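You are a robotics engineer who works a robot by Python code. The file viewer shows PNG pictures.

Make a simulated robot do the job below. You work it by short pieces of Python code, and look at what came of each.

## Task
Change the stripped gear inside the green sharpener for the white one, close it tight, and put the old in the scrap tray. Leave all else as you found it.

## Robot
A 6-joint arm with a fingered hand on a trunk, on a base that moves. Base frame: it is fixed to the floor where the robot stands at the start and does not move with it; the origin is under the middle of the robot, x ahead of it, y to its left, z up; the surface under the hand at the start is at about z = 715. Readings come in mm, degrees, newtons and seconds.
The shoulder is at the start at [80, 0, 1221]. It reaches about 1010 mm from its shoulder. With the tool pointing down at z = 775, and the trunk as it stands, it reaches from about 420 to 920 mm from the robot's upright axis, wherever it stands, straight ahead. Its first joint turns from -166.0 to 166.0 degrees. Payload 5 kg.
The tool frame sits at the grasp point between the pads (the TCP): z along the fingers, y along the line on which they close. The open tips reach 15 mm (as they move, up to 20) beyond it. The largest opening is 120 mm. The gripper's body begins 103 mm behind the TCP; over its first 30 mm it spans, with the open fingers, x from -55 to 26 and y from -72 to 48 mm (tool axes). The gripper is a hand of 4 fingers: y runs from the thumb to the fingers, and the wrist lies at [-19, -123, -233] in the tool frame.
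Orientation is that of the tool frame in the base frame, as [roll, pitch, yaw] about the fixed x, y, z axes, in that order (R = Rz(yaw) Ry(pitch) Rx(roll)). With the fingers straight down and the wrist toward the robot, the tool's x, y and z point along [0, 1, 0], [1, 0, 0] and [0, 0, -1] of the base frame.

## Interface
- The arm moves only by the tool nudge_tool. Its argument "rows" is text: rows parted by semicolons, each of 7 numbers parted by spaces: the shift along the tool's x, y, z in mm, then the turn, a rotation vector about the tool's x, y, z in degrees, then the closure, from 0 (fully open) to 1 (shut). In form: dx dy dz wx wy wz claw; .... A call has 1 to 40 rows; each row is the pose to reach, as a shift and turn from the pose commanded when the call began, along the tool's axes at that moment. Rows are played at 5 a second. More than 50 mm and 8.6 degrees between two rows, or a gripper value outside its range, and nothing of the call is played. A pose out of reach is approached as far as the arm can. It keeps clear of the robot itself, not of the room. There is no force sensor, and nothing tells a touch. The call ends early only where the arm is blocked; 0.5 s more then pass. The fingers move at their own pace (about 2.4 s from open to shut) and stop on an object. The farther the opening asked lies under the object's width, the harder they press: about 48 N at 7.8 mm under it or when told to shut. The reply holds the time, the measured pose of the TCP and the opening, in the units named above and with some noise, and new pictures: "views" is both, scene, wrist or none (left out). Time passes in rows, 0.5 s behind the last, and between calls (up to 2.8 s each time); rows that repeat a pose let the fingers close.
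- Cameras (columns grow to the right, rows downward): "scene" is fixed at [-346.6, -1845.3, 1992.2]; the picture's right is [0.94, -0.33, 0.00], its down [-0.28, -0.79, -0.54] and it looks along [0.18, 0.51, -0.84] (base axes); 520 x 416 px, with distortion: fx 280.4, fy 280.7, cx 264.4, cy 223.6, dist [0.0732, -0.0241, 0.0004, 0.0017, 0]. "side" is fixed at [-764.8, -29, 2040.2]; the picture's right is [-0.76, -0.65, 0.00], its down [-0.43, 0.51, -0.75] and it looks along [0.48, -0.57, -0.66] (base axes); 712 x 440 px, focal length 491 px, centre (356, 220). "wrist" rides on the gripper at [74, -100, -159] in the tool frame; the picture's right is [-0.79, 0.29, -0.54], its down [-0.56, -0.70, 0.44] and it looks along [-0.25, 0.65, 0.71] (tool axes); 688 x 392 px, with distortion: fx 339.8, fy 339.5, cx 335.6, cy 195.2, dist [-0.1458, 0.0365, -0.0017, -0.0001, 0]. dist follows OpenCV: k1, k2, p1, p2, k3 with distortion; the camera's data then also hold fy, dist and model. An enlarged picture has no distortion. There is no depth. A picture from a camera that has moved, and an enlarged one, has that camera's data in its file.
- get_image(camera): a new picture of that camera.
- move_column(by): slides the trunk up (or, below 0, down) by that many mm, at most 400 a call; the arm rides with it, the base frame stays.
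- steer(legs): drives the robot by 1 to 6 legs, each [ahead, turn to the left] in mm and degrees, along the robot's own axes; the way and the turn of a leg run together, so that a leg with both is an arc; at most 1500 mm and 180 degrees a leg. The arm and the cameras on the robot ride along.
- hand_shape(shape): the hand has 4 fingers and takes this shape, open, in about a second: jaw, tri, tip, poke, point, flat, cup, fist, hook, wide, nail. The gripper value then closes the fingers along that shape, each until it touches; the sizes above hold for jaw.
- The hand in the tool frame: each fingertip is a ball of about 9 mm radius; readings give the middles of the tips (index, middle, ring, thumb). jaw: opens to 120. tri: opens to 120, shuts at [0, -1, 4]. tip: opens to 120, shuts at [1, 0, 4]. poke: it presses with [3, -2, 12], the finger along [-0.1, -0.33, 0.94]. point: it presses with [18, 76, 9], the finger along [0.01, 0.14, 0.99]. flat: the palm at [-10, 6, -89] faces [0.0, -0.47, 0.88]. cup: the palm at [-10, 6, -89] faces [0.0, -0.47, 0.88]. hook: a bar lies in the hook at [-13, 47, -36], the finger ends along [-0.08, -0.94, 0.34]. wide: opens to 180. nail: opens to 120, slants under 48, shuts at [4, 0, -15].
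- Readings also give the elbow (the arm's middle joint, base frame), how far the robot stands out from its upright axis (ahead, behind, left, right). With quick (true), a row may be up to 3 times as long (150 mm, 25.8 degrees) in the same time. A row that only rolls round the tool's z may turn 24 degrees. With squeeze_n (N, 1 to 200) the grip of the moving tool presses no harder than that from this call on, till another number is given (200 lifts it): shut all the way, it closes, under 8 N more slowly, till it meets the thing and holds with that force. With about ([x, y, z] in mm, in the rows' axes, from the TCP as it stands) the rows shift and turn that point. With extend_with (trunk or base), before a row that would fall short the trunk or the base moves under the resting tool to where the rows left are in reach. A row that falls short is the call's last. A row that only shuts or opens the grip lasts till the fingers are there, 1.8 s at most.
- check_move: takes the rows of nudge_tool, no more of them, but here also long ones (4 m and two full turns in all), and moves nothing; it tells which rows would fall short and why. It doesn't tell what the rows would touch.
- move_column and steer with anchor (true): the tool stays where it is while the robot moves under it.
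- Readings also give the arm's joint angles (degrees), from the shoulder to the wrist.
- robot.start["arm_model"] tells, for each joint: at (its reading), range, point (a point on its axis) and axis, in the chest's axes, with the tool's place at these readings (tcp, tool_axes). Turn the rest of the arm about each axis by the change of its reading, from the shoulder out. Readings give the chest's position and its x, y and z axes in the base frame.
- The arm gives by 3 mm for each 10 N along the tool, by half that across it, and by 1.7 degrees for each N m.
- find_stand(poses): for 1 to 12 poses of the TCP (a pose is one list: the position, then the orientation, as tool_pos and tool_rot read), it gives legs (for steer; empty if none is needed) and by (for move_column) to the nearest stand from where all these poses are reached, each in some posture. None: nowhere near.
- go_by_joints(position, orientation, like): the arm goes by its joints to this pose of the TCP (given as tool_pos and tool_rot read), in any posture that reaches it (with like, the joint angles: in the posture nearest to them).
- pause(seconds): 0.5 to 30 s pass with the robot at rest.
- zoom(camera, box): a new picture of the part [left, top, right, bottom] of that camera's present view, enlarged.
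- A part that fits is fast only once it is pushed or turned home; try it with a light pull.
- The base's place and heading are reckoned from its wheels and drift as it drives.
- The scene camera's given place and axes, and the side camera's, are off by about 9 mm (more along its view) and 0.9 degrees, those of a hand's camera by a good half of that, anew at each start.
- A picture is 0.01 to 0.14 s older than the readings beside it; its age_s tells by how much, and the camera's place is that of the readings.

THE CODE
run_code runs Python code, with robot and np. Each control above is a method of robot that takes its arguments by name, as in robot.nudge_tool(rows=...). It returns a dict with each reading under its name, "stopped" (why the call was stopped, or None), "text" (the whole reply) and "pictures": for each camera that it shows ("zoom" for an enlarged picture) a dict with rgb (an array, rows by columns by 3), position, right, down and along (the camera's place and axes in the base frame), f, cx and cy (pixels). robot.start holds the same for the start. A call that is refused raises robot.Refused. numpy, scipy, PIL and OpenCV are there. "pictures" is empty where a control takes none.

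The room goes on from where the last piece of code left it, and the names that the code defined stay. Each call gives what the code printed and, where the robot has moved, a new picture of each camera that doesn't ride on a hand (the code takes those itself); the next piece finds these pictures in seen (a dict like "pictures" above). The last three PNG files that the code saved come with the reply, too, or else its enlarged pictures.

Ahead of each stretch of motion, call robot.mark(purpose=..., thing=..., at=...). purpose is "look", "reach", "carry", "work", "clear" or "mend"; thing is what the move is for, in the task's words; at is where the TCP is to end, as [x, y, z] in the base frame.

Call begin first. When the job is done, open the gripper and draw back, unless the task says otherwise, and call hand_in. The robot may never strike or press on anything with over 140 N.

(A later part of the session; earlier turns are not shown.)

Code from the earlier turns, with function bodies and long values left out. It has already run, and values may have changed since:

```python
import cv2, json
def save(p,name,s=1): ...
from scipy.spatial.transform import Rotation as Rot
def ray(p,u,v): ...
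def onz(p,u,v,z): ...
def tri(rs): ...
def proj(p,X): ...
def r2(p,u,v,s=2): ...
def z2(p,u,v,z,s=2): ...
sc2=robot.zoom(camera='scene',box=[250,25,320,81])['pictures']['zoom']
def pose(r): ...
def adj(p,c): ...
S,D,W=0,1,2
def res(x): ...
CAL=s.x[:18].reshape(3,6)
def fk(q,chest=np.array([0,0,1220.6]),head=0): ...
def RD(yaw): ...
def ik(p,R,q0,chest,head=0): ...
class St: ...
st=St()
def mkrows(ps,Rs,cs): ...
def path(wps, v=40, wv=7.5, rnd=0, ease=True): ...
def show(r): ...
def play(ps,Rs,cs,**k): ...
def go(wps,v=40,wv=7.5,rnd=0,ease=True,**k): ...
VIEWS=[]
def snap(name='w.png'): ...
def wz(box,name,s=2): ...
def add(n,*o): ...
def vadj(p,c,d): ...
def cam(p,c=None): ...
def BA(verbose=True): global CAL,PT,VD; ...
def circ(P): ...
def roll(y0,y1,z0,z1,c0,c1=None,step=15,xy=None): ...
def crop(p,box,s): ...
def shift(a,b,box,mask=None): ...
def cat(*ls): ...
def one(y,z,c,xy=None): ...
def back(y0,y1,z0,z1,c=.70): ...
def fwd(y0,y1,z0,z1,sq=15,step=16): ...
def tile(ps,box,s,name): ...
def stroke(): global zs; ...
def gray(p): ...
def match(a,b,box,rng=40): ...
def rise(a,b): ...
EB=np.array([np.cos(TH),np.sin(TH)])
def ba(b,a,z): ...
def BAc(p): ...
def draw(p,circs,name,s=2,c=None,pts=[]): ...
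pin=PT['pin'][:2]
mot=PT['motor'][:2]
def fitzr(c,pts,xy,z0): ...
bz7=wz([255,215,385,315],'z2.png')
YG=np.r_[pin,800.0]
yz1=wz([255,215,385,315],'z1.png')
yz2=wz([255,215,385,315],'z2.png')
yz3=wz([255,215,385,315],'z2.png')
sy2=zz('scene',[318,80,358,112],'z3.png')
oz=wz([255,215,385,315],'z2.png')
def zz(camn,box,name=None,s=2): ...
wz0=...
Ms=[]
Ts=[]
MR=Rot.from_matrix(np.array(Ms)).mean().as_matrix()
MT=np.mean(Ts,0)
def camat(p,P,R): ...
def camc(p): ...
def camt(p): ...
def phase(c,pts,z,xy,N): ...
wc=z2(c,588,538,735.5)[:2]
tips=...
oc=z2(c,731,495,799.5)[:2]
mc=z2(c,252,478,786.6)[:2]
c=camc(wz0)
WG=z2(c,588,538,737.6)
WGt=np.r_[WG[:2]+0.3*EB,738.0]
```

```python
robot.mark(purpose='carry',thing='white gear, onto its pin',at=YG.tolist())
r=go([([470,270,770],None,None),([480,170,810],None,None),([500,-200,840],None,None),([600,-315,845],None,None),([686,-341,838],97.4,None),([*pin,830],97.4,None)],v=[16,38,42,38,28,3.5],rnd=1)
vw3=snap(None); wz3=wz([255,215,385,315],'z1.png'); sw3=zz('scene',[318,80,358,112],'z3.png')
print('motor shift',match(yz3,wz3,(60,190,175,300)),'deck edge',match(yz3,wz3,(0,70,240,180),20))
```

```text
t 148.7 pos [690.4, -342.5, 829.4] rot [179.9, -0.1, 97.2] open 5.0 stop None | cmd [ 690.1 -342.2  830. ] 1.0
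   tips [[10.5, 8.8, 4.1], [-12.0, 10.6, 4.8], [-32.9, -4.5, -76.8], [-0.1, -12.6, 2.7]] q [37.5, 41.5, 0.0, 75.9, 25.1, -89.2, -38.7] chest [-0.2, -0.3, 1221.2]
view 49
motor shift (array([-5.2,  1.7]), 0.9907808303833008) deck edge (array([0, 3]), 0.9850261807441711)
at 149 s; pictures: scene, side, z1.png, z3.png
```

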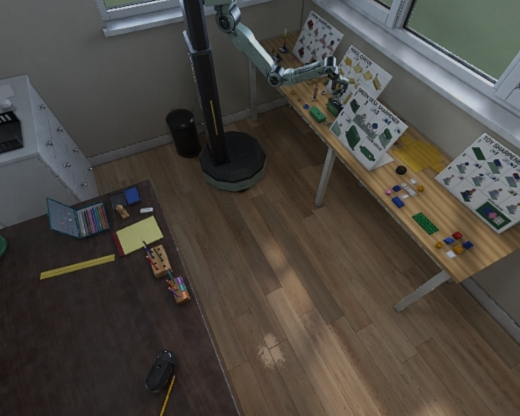

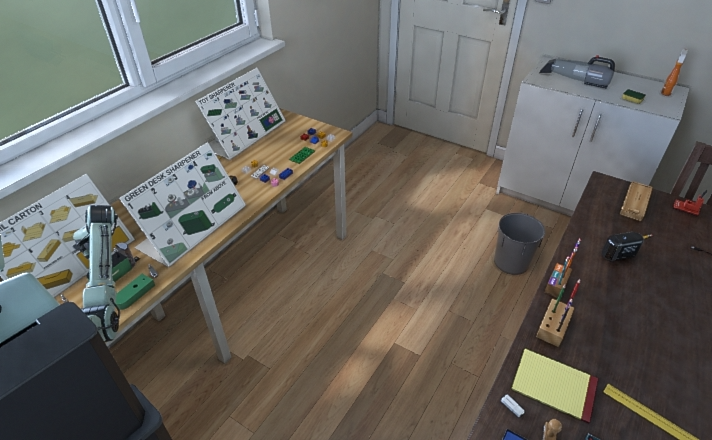

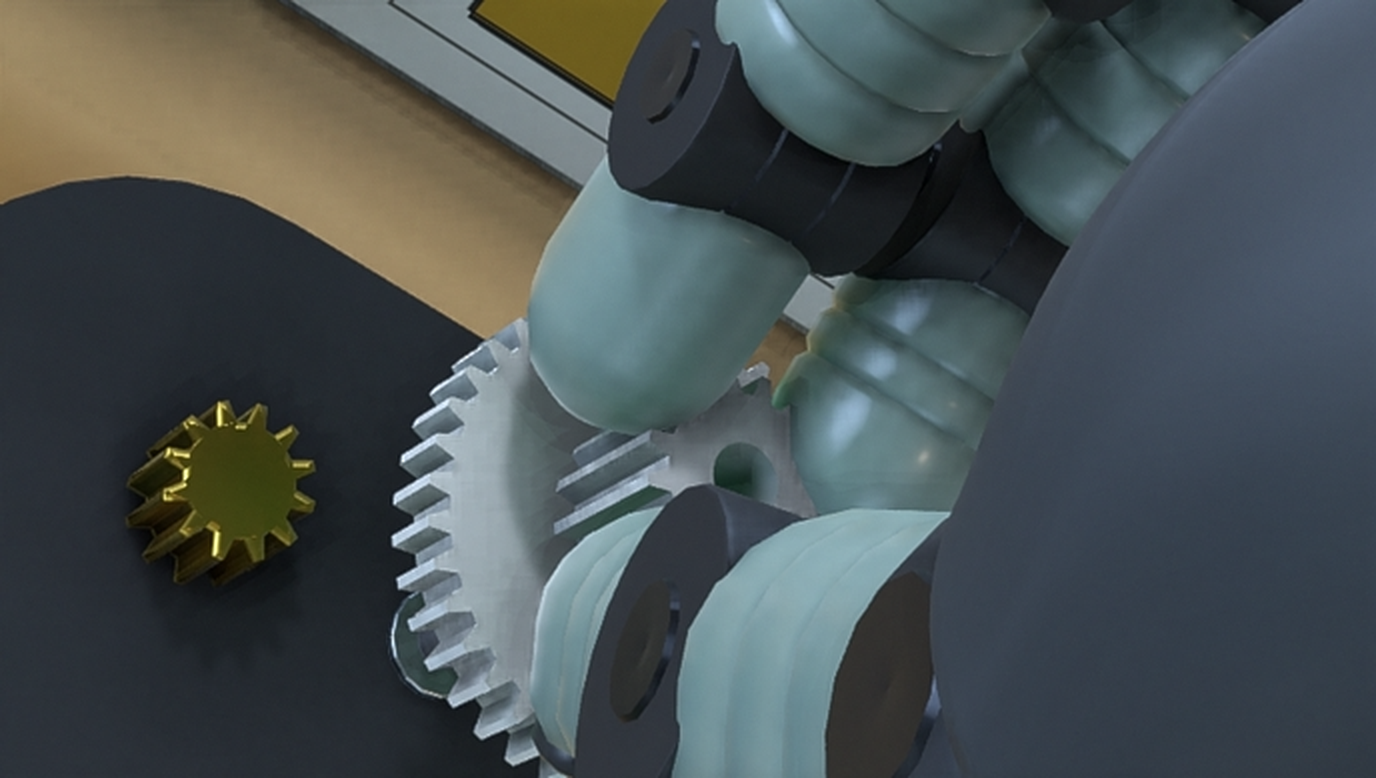

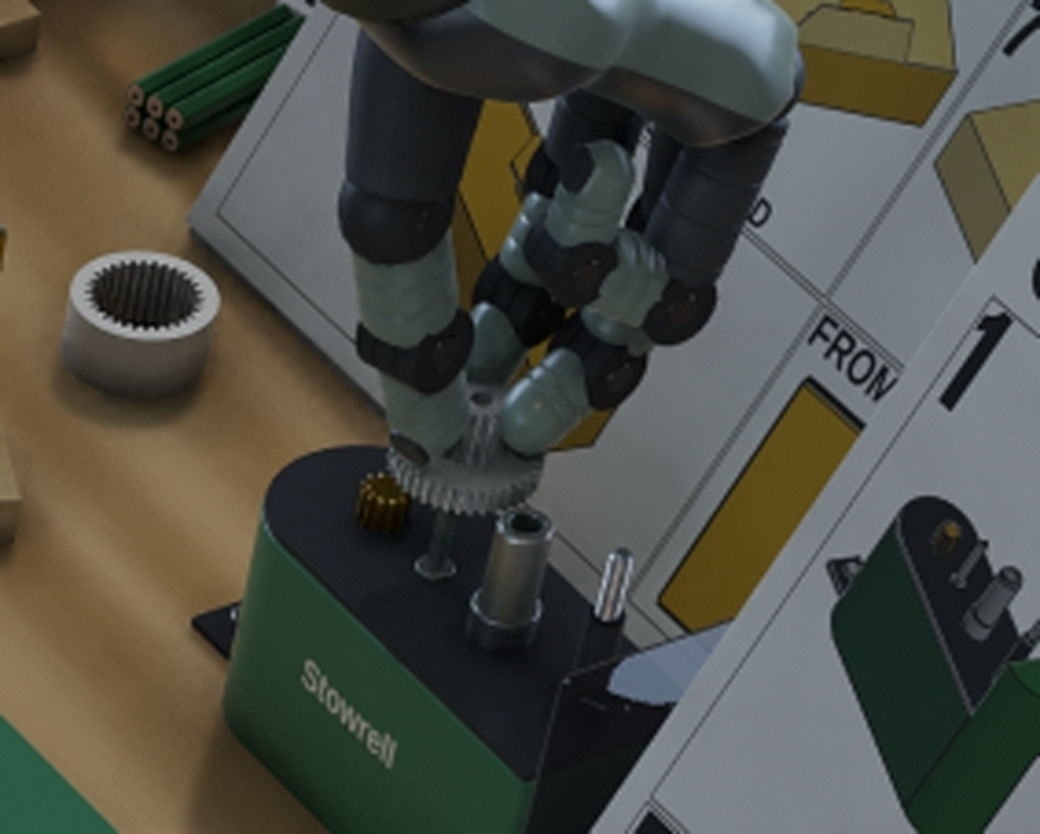

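```python
def edgefit(p,c,X,r,a0=0,a1=360,n=72,w=3.,sign=0):
    # sub-pixel edge points near a horizontal circle
    G=cv2.GaussianBlur(p['rgb'].astype(np.float32),(0,0),.8);out=[]
    for a in np.radians(np.linspace(a0,a1,n)):
        d=np.array([np.cos(a),np.sin(a),0]);u0=proj(c,X+r*d)[0];t=proj(c,X+r*np.array([np.cos(a+.01),np.sin(a+.01),0]))[0]-u0
        nn=np.array([t[1],-t[0]]);nn/=np.linalg.norm(nn);s=np.arange(-w,w+.01,.25);U=(u0+s[:,None]*nn).astype(np.float32)
        val=cv2.remap(G,U[None,:,0],U[None,:,1],cv2.INTER_CUBIC)[0];gr=np.linalg.norm(np.gradient(val,axis=0),axis=1);k=gr.argmax()
        if 0<k<len(s)-1: out.append((*U[k],gr[k]))
    return np.array(out)
tile([sy2,sw3],(185,175,290,300),6,'z3.png')
tile([yz3,wz3],(340,205,410,275),9,'z2.png')
tile([yz3,wz3],(180,230,270,385),5,'z1.png')
```

```text
at 149 s; pictures: z3.png, z2.png, z1.png
```

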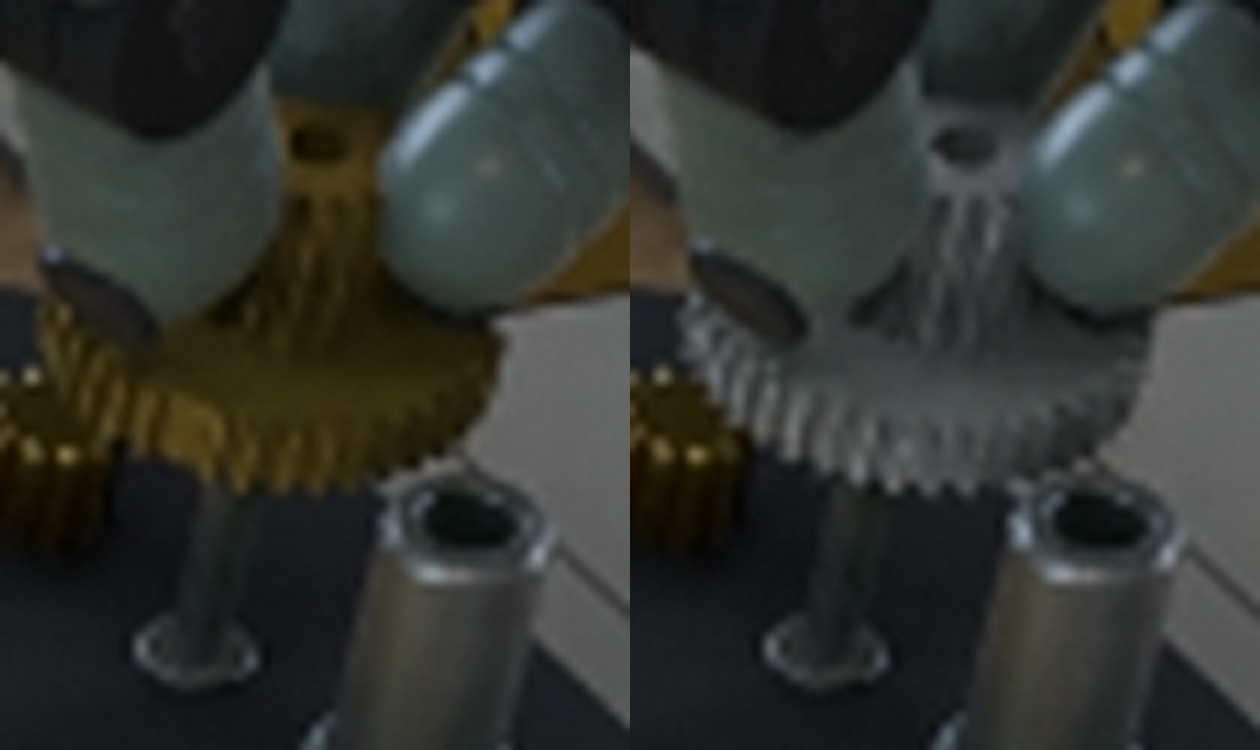

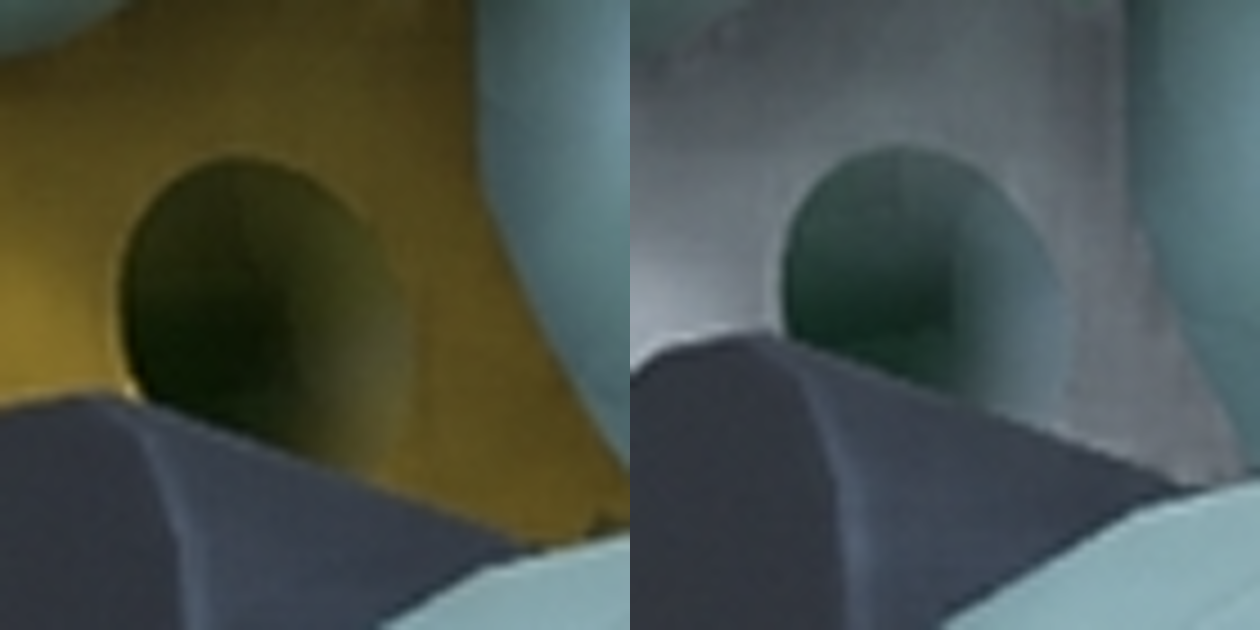

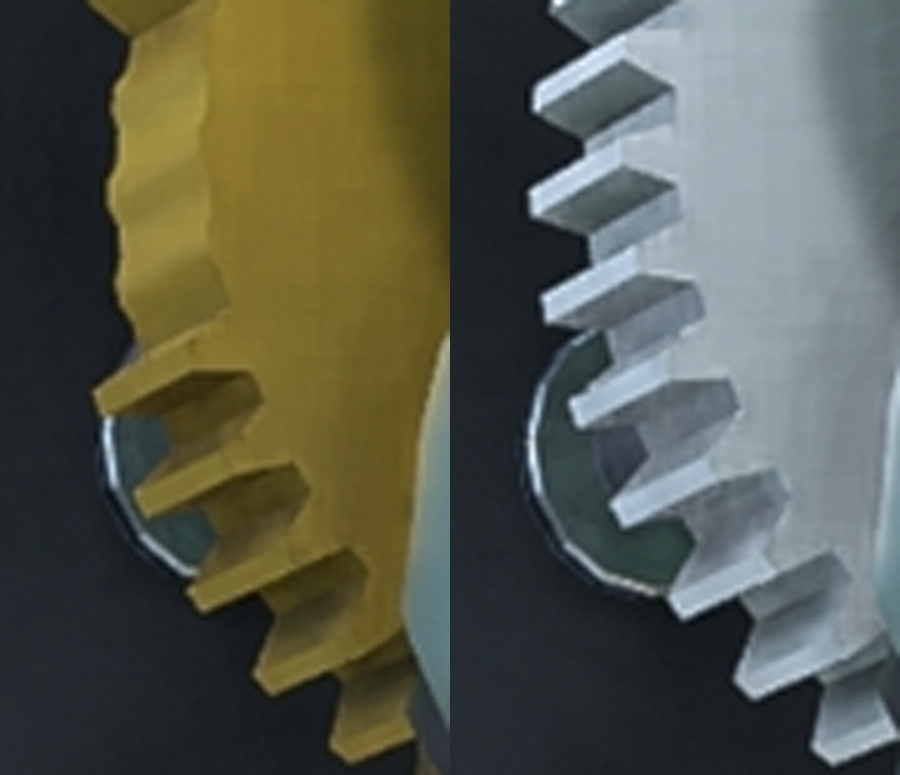

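```python
def J(c,X): 
    X=np.array(X,float);u=proj(c,X)[0];return np.stack([proj(c,X+e)[0]-u for e in np.eye(3)],1)
cw=camc(yz3);cs_=cam(sy2)
Xg=np.r_[pin,829.5];Xm=np.r_[mot,786.6]
# camera shift (across its view) from the motor pinion
Jm=J(cw,Xm);dcam=-np.linalg.pinv(Jm)@np.array([-5.2,1.7]);Jg=J(cw,Xg)
duw=np.array([3.4,-1.2])+Jg@dcam
A=np.vstack([Jg/.5,J(cs_,Xg)/.4]);b=np.r_[duw/.5,np.array([2.9,.1])/.4]
d=np.linalg.lstsq(A,b,rcond=None)[0];print('white - old',np.round(d,2).tolist(),(A@d-b))
# old gear against the pin: seated, before and after the grip
print('pin top, bore open, bore gripped (tool cam, base axes)')
c=camc(yz1);print(z2(c,752,481,802.7),z2(c,731,495,799.5),z2(c,389,377,786.6))
c=camc(yz2);print(z2(c,754,479,802.7),z2(c,739,486,799.5),z2(c,391,374,786.6))
c=camc(yz3);print(z2(c,739,482,829.7),z2(c,252,478,786.6))
c=camc(wz3);print(z2(c,746,479.5,829.7),z2(c,241.6,481.4,786.6))
# scene: bore against the line from the pin's foot
print('scene old',z2(cs_,2*(185+320/6),2*(175+145/6),829.7),'white',z2(cs_,2*(185+337/6),2*(175+146/6),829.7),'foot',z2(cs_,2*(185+196/6),2*(175+650/6),778.3),'tube',z2(cs_,2*(185+470/6),2*(175+520/6),809.6))
T=[(2*(180+(u-450)/5),2*(230+v/5)) for u,v in [(624,48),(620,155),(637,263),(666,370),(711,472),(768,570),(838,656)]]
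wc=z2(c,746,479.5,829.7)[:2];print(phase(c,T,815.7,wc,38))
```

```text
white - old [1.2, -0.94, 0.31] [-0.1  0.1  0.3 -0.2]
pin top, bore open, bore gripped (tool cam, base axes)
[ 689.1 -341.8  802.7] [ 689.  -342.   799.5] [ 686.3 -317.6  786.6]
[ 689.3 -341.9  802.7] [ 690.  -342.3  799.5] [ 686.6 -317.6  786.6]
[ 690.2 -342.   829.7] [ 687.6 -318.4  786.6]
[ 690.7 -342.5  829.7] [ 686.8 -317.8  786.6]
scene old [ 689.3 -345.3  829.7] white [ 690.6 -345.9  829.7] foot [ 690.9 -341.9  778.3] tube [ 695.  -371.9  809.6]
(2.37, np.float64(1.0), [116.0, 125.5, 135.0, 144.5, 153.9, 163.5, 173.0], [19.7, 19.8, 19.7, 19.7, 19.7, 19.9, 20.0])
at 149 s; pictures: none, as the robot has not moved
```

```python
pw=pin+np.array([-1.25,.6])
r=go([([*pw,826],99.2,None),([*pw,811],99.2,None)],v=[2,3.5]); vw4=snap(None); wz4=wz([255,215,385,315],'z1.png'); sw4=zz('scene',[318,80,358,112],'z3.png')
```

```text
t 150.7 pos [689.0, -342.0, 809.9] rot [179.9, 0.0, 99.1] open 6.7 stop None | cmd [ 688.8 -341.6  811. ] 1.0
   tips [[11.3, 9.8, 4.1], [-12.0, 11.2, 4.0], [-32.9, -4.5, -76.8], [-0.1, -12.6, 2.7]] q [37.8, 40.8, 0.0, 73.8, 26.1, -87.5, -41.7] chest [-0.3, -0.3, 1221.2]
view 50
at 151 s; pictures: scene, side, z1.png, z3.png
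```

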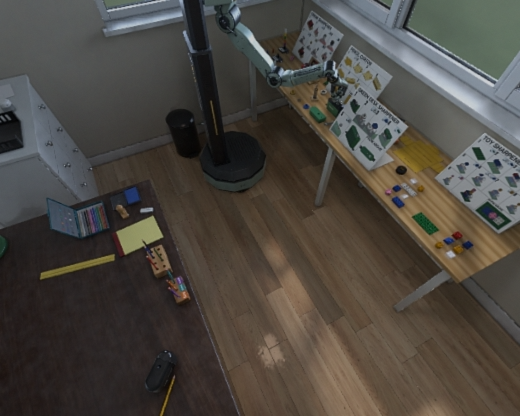

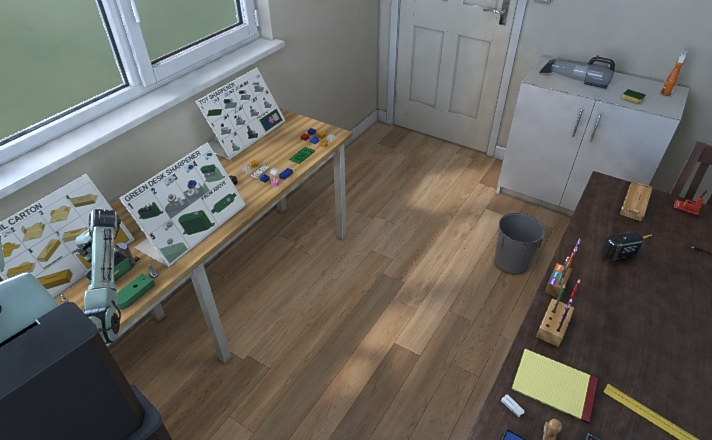

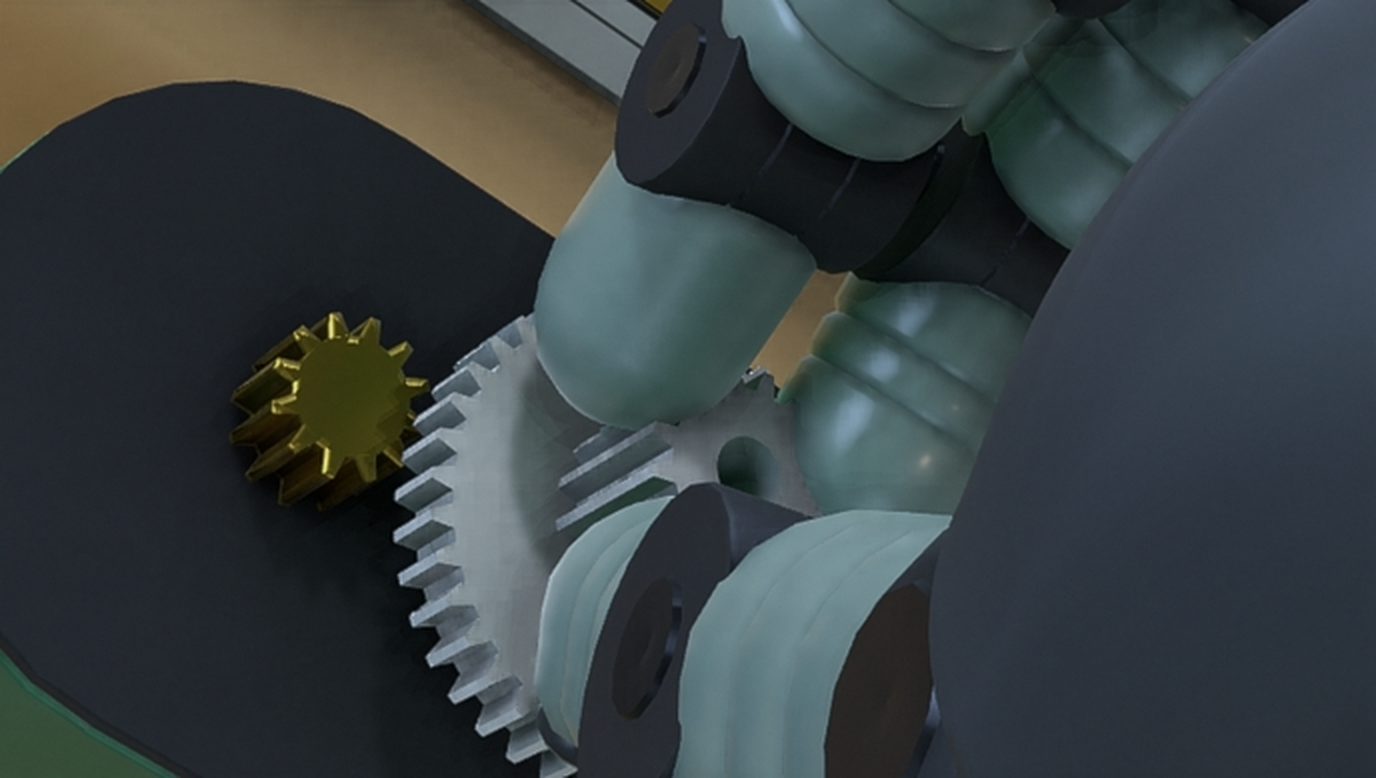

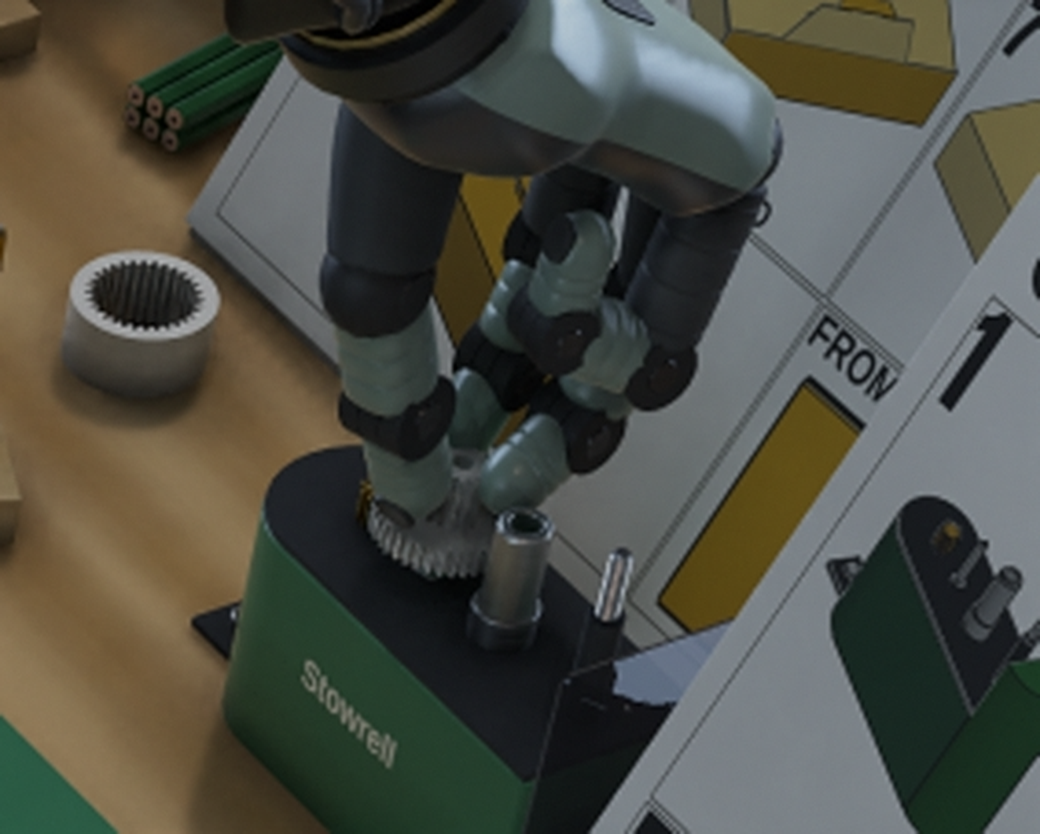

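```python
c=camc(wz4)
mc=z2(c,353,397,786.6)[:2]; wc=z2(c,750,473,811.2)[:2]; print(mc,wc,np.linalg.norm(mc-wc),np.degrees(np.arctan2(*(mc-wc)[::-1])))
print('motor',phase(c,[(336,315),(375,319),(409,344),(427,383),(368,479),(328,475),(293,451),(274,410),(277,368),(300,333)],786.6,mc,12))
B=[(395,496),(394,538),(400,580),(412,621),(428,661),(451,698),(479,730),(511,760),(403,456),(415,420),(433,389)]
print(circ([z2(c,u,v,790) for u,v in B])[:2]); 
for z in [789,790,791,792]: print(z,phase(c,B,z,mc+np.array([3.2,-24.8]),38))
z=wz([275,245,335,290],'z1.png')
```

```text
[ 687.1 -317.7] [ 689.8 -341.7] 24.180775464498552 96.59870012671666
motor (18.36, np.float64(0.96), [47.3, 18.6, -10.4, -39.8, -134.2, -163.4, 168.3, 138.9, 109.9, 78.3], [6.9, 7.1, 7.1, 6.8, 6.7, 6.9, 7.0, 7.0, 6.8, 6.7])
(array([ 690.5, -342.2]), np.float64(20.209212591939806))
789 (2.63, np.float64(0.98), [116.1, 125.6, 135.1, 144.5, 154.0, 163.7, 173.3, -176.6, 106.5, 97.3, 88.3], [20.0, 19.8, 19.7, 19.5, 19.6, 19.5, 19.4, 19.6, 20.0, 20.2, 20.2])
790 (3.05, np.float64(0.87), [117.1, 126.4, 135.6, 144.7, 153.9, 163.3, 172.6, -177.6, 107.8, 98.8, 90.0], [20.4, 20.3, 20.2, 20.1, 20.1, 20.1, 19.9, 20.0, 20.4, 20.5, 20.4])
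791 (3.41, np.float64(0.53), [118.2, 127.2, 136.1, 144.9, 153.8, 162.9, 172.0, -178.5, 109.1, 100.3, 91.6], [20.8, 20.8, 20.7, 20.6, 20.7, 20.6, 20.4, 20.5, 20.7, 20.8, 20.6])
792 (3.54, np.float64(0.13), [119.1, 127.9, 136.6, 145.1, 153.8, 162.5, 171.3, -179.4, 110.3, 101.7, 93.1], [21.3, 21.3, 21.3, 21.2, 21.2, 21.1, 21.0, 21.0, 21.1, 21.1, 20.9])
at 151 s; pictures: z1.png
```

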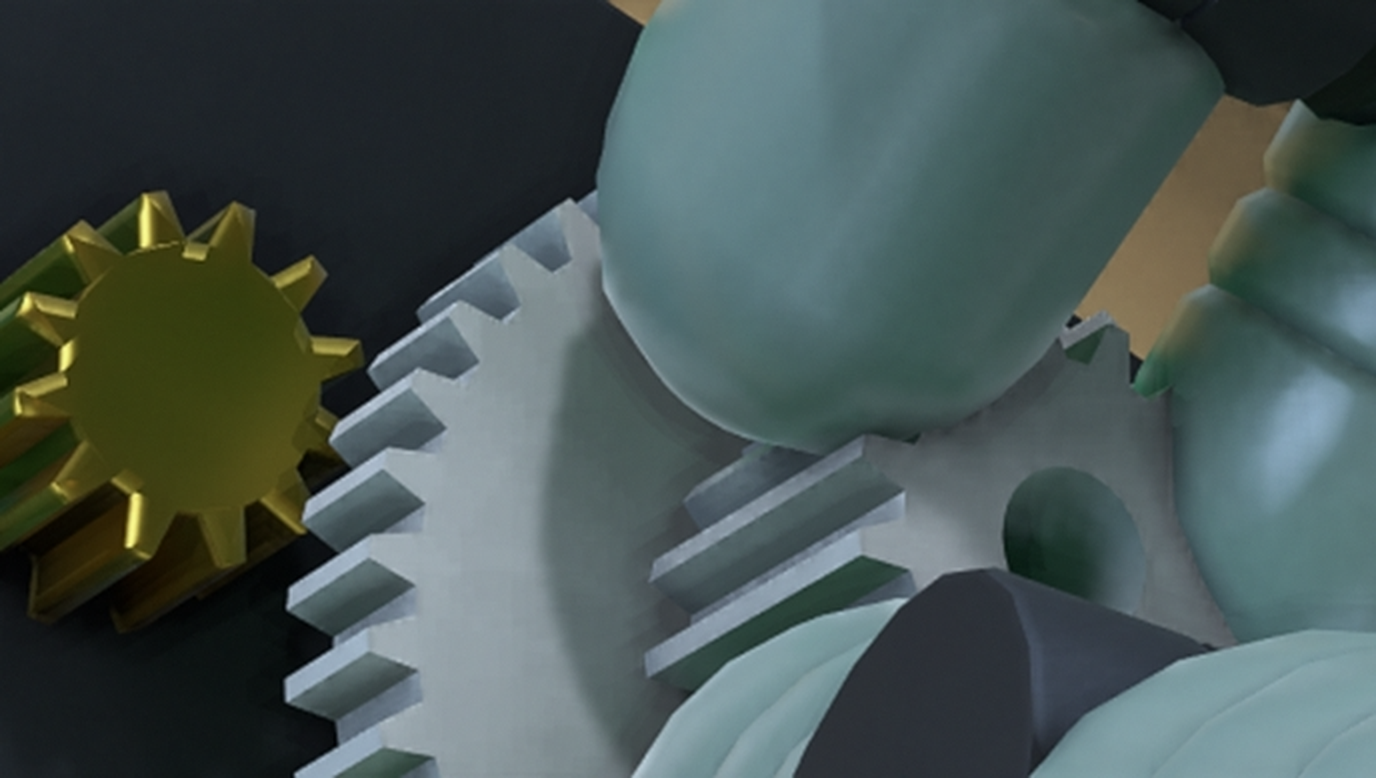

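```python
pw=pw+np.array([.15,0])
r=go([([*pw,808],99.8,None),([*pw,800],99.8,None)],v=[2,2.2]); vw5=snap(None); wz5=wz([255,215,385,315],'z1.png'); sw5=zz('scene',[318,80,358,112],'z3.png')
```

```text
t 152.2 pos [688.3, -340.6, 801.3] rot [179.9, 0.0, 99.6] open 5.5 stop None | cmd [ 689.  -341.6  800. ] 1.0
   tips [[11.3, 9.8, 4.1], [-12.0, 11.2, 4.0], [-32.9, -4.5, -76.8], [-0.1, -12.6, 2.7]] q [37.9, 40.4, 0.0, 72.7, 26.4, -86.4, -42.8] chest [-0.5, -0.2, 1221.2]
view 51
at 152 s; pictures: scene, side, z1.png, z3.png
```

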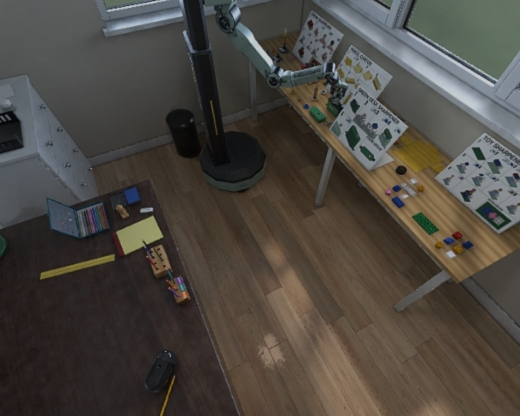

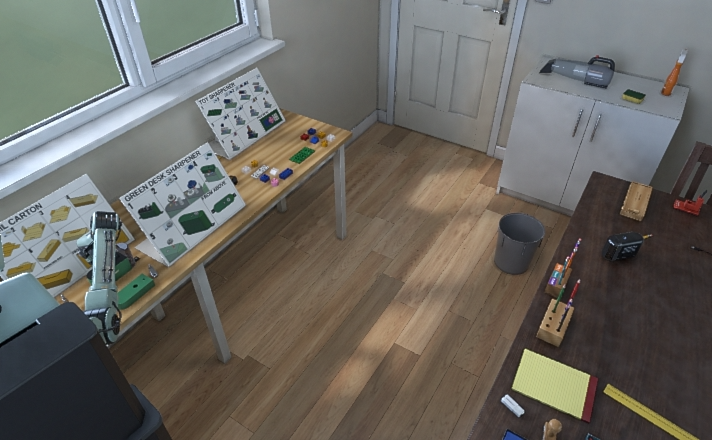

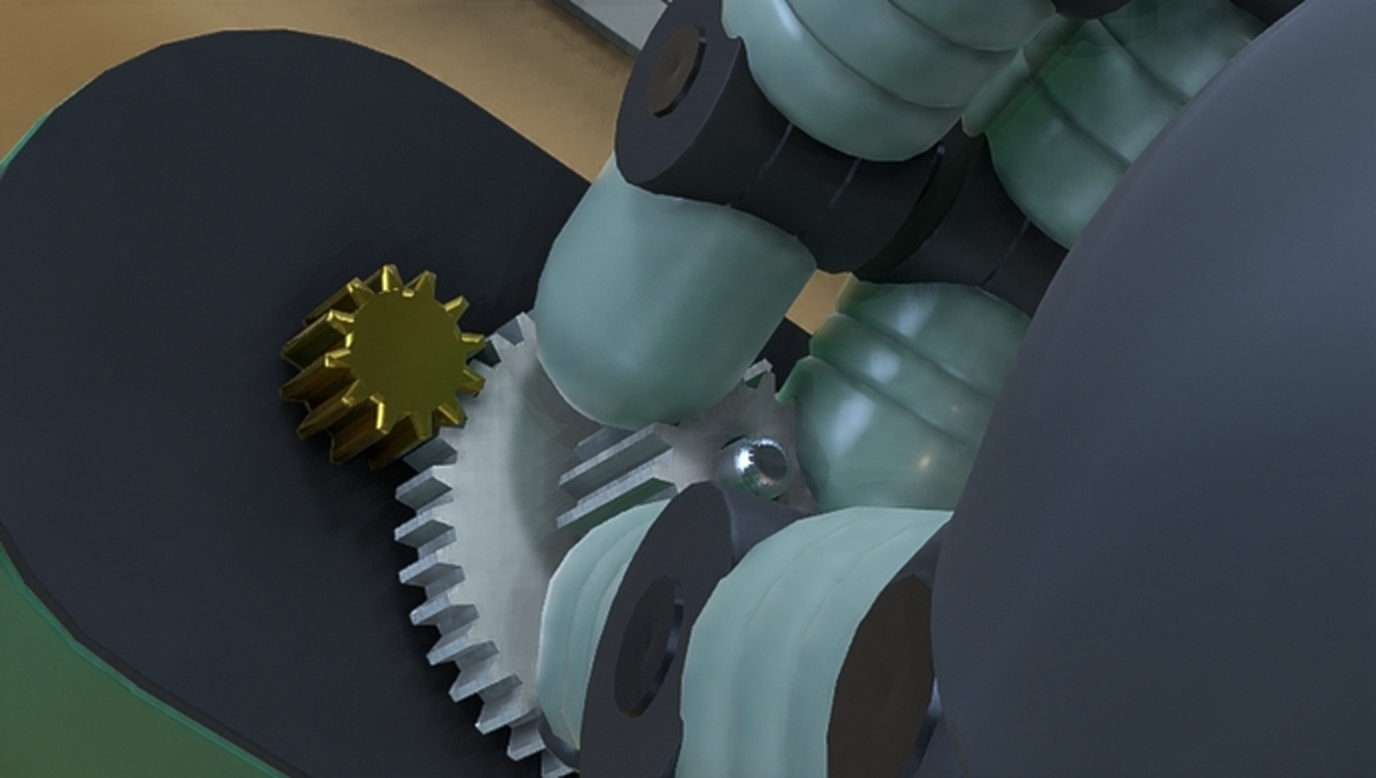

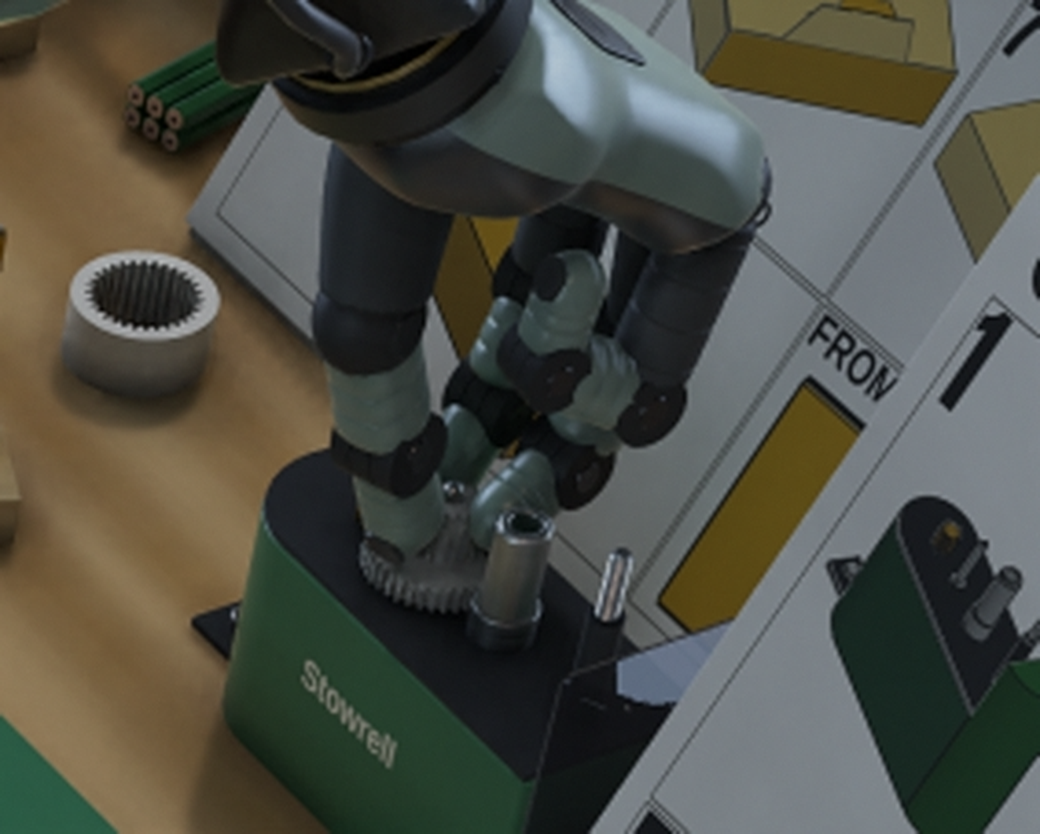

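```python
robot.mark(purpose='work',thing='white gear (press home)',at=[*pw,798.6])
r=go([([*pw,798.6],None,None)],v=1.5)
robot.mark(purpose='clear',thing='white gear',at=[*pw,799])
r=play([np.r_[pw,799]],[st.R],[.75]); vw6=snap(None); wz6=wz([255,215,385,315],'z1.png'); wz6b=wz([285,235,355,290],'z2.png')
tile([yz1,wz6],(300,170,440,320),5,'z3.png')
```

```text
t 152.8 pos [688.5, -340.2, 800.8] rot [179.9, 0.1, 99.5] open 5.6 stop None | cmd [ 689.  -341.6  798.6] 1.0
   tips [[11.3, 9.8, 4.1], [-12.0, 11.2, 4.0], [-32.9, -4.5, -76.8], [-0.1, -12.6, 2.7]] q [37.8, 40.3, 0.0, 72.7, 26.4, -86.3, -42.8] chest [-0.7, -0.1, 1221.2]
t 154.2 pos [688.8, -341.6, 799.2] rot [180.0, 0.0, 99.6] open 28.7 stop None | cmd [ 689.  -341.6  799. ] 0.75
   tips [[11.3, 23.5, 3.8], [-11.1, 24.0, 5.4], [-32.3, -8.0, -65.7], [0.4, -25.0, 2.7]] q [37.8, 40.3, 0.0, 72.6, 26.4, -86.3, -42.8] chest [-0.2, -0.3, 1221.2]
view 52
at 154 s; pictures: scene, side, z1.png, z2.png, z3.png
```

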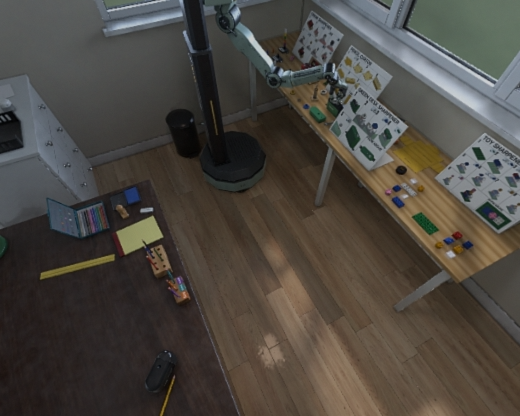

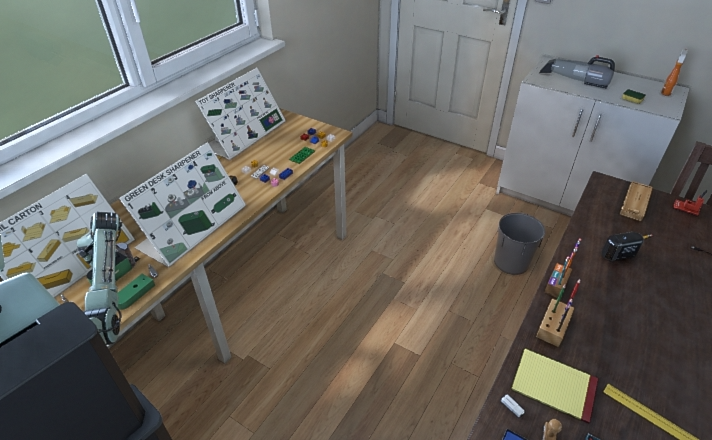

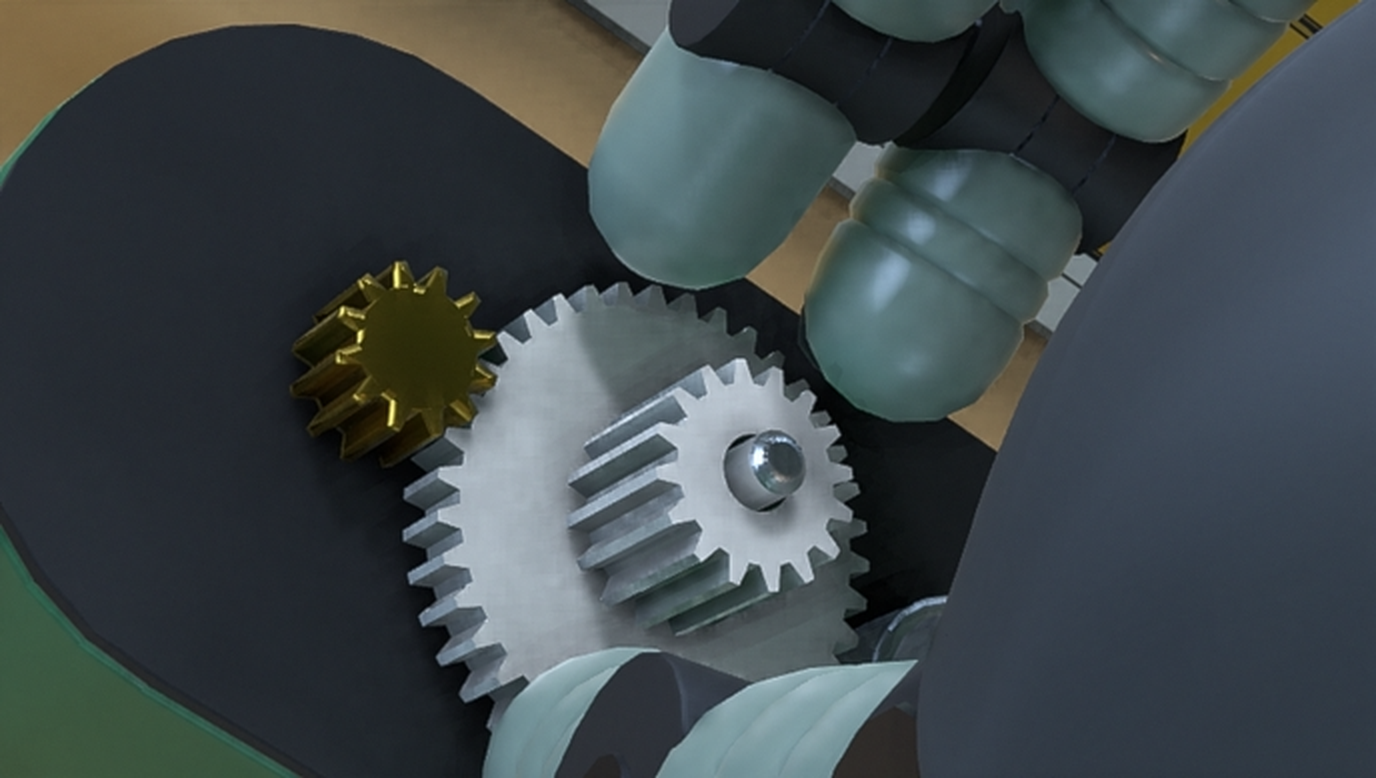

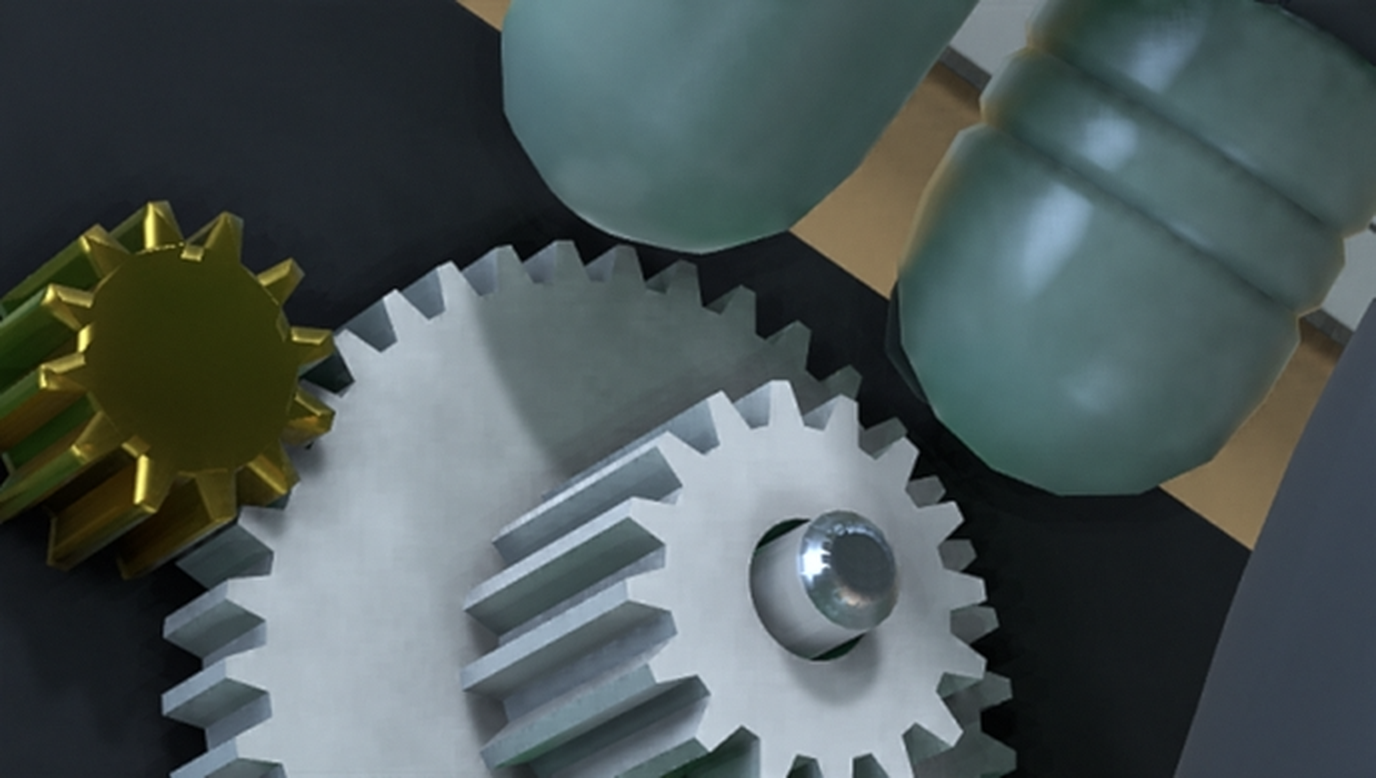

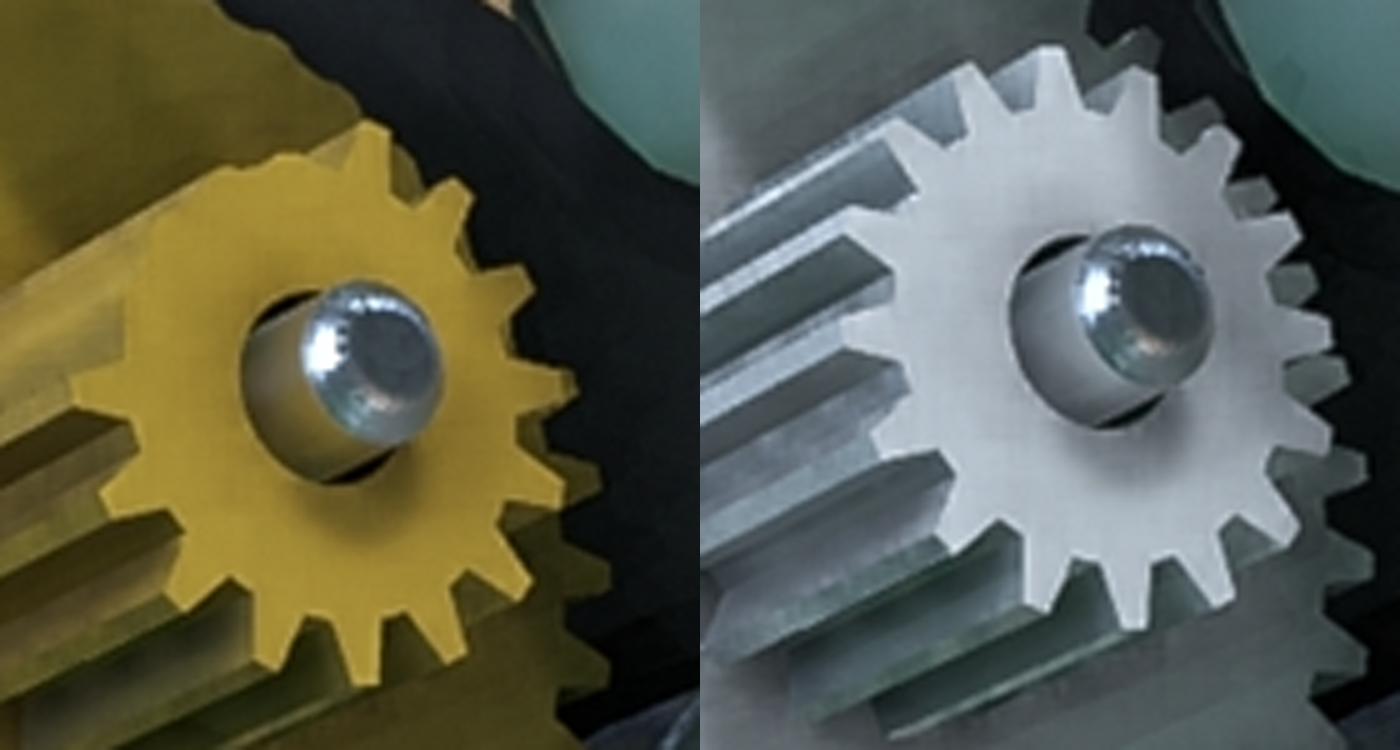

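```python
c=camc(wz6); wc=z2(c,757,472,799.5)[:2]
pp=[(740,359),(776,368),(810,395),(838,430),(852,473),(852,516),(838,555),(809,581),(773,591),(735,583),(697,556),(671,517),(657,471),(659,427),(674,389),(705,366)]
print(wc,circ([z2(c,u,v,799.5) for u,v in pp])[:2]); ph=phase(c,pp,799.5,circ([z2(c,u,v,799.5) for u,v in pp])[0],16);print('white pinion',ph)
c=camc(bz7)
bt=[(560,251),(592,245),(626,246),(659,252),(693,264),(725,277),(754,297),(782,319),(808,346),(831,376),(850,410),(867,444),(879,481),(886,519),(890,559),(889,597),(884,635),(874,672),(529,262),(499,279)]
for z in [722,723,724]:
    cc,rr,e=circ([z2(c,u,v,z) for u,v in bt]);print(z,cc,round(rr,2),phase(c,bt,z,cc,44)[:3])
print('bore',z2(c,733,478,735),z2(c,733,478,734))
L=-82.2; dp=(ph[0]-L+11.25)%22.5-11.25  # nearest pinion tooth off the line of centres
gap=(L+180)-dp*8/22; print('pinion tooth off',dp,'blue gap at',gap,'blue tooth phase wanted',(gap+360/88)%(360/44))
```

```text
[ 690.3 -342. ] (array([ 690.2, -342. ]), np.float64(8.85570079507968))
white pinion (17.26, np.float64(0.99), [40.0, 18.4, -4.8, -27.8, -50.2, -72.3, -95.0, -118.2, -140.6, -162.2, 174.2, 151.9, 129.1, 107.0, 84.9, 61.8], [8.9, 8.9, 8.6, 8.9, 8.9, 8.9, 8.9, 8.8, 8.9, 8.9, 8.8, 8.8, 8.8, 8.8, 9.0, 8.9])
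722 [ 529.  -248.9] 22.8 (3.69, np.float64(0.99), [52.6, 44.6, 36.3, 28.3, 19.7, 11.6, 3.6, -4.3, -12.5, -20.7, -28.9, -36.9, -45.1, -53.2, -61.7, -69.9, -78.1, -86.5, 60.6, 69.0])
723 [ 528.4 -248.6] 22.66 (3.69, np.float64(0.99), [52.6, 44.6, 36.3, 28.3, 19.7, 11.6, 3.6, -4.3, -12.5, -20.7, -28.9, -36.9, -45.1, -53.2, -61.7, -69.9, -78.1, -86.5, 60.6, 69.0])
724 [ 527.8 -248.2] 22.53 (3.69, np.float64(0.99), [52.6, 44.6, 36.3, 28.3, 19.7, 11.6, 3.6, -4.3, -12.5, -20.7, -28.9, -36.9, -45.1, -53.2, -61.7, -69.9, -78.1, -86.5, 60.6, 69.0])
bore [ 528.2 -248.4  735. ] [ 528.8 -248.8  734. ]
pinion tooth off 9.460000000000008 blue gap at 94.36 blue tooth phase wanted 0.26909090909091304
at 154 s; pictures: none, as the robot has not moved
```

```python
BP2=np.array([528.0,-248.8,736.2])
robot.mark(purpose='reach',thing='blue gear',at=BP2.tolist())
r=go([([*pw,832],None,.75),([580,-310,830],100.8,.72),([*BP2[:2],785],100.8,.72),([*BP2[:2],750],None,.72),(BP2,None,.72)],v=[14,35,35,22,5],rnd=1)
vb6=snap(None); bz8=wz([255,215,385,315],'z1.png'); swh=zz('side',[80,232,140,282],'z3.png')
```

```text
t 157.5 pos [529.4, -249.7, 735.9] rot [179.9, 0.2, 100.8] open 32.1 stop None | cmd [ 528.  -248.8  736.2] 0.72
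   tips [[11.2, 25.1, 5.3], [-10.5, 24.8, 5.3], [-32.3, -8.0, -65.7], [-1.1, -25.9, 3.6]] q [41.4, 12.7, 0.0, 107.4, 28.5, -94.6, -43.3] chest [-0.2, -0.3, 1221.2]
view 53
at 158 s; pictures: scene, side, z1.png, z3.png
```

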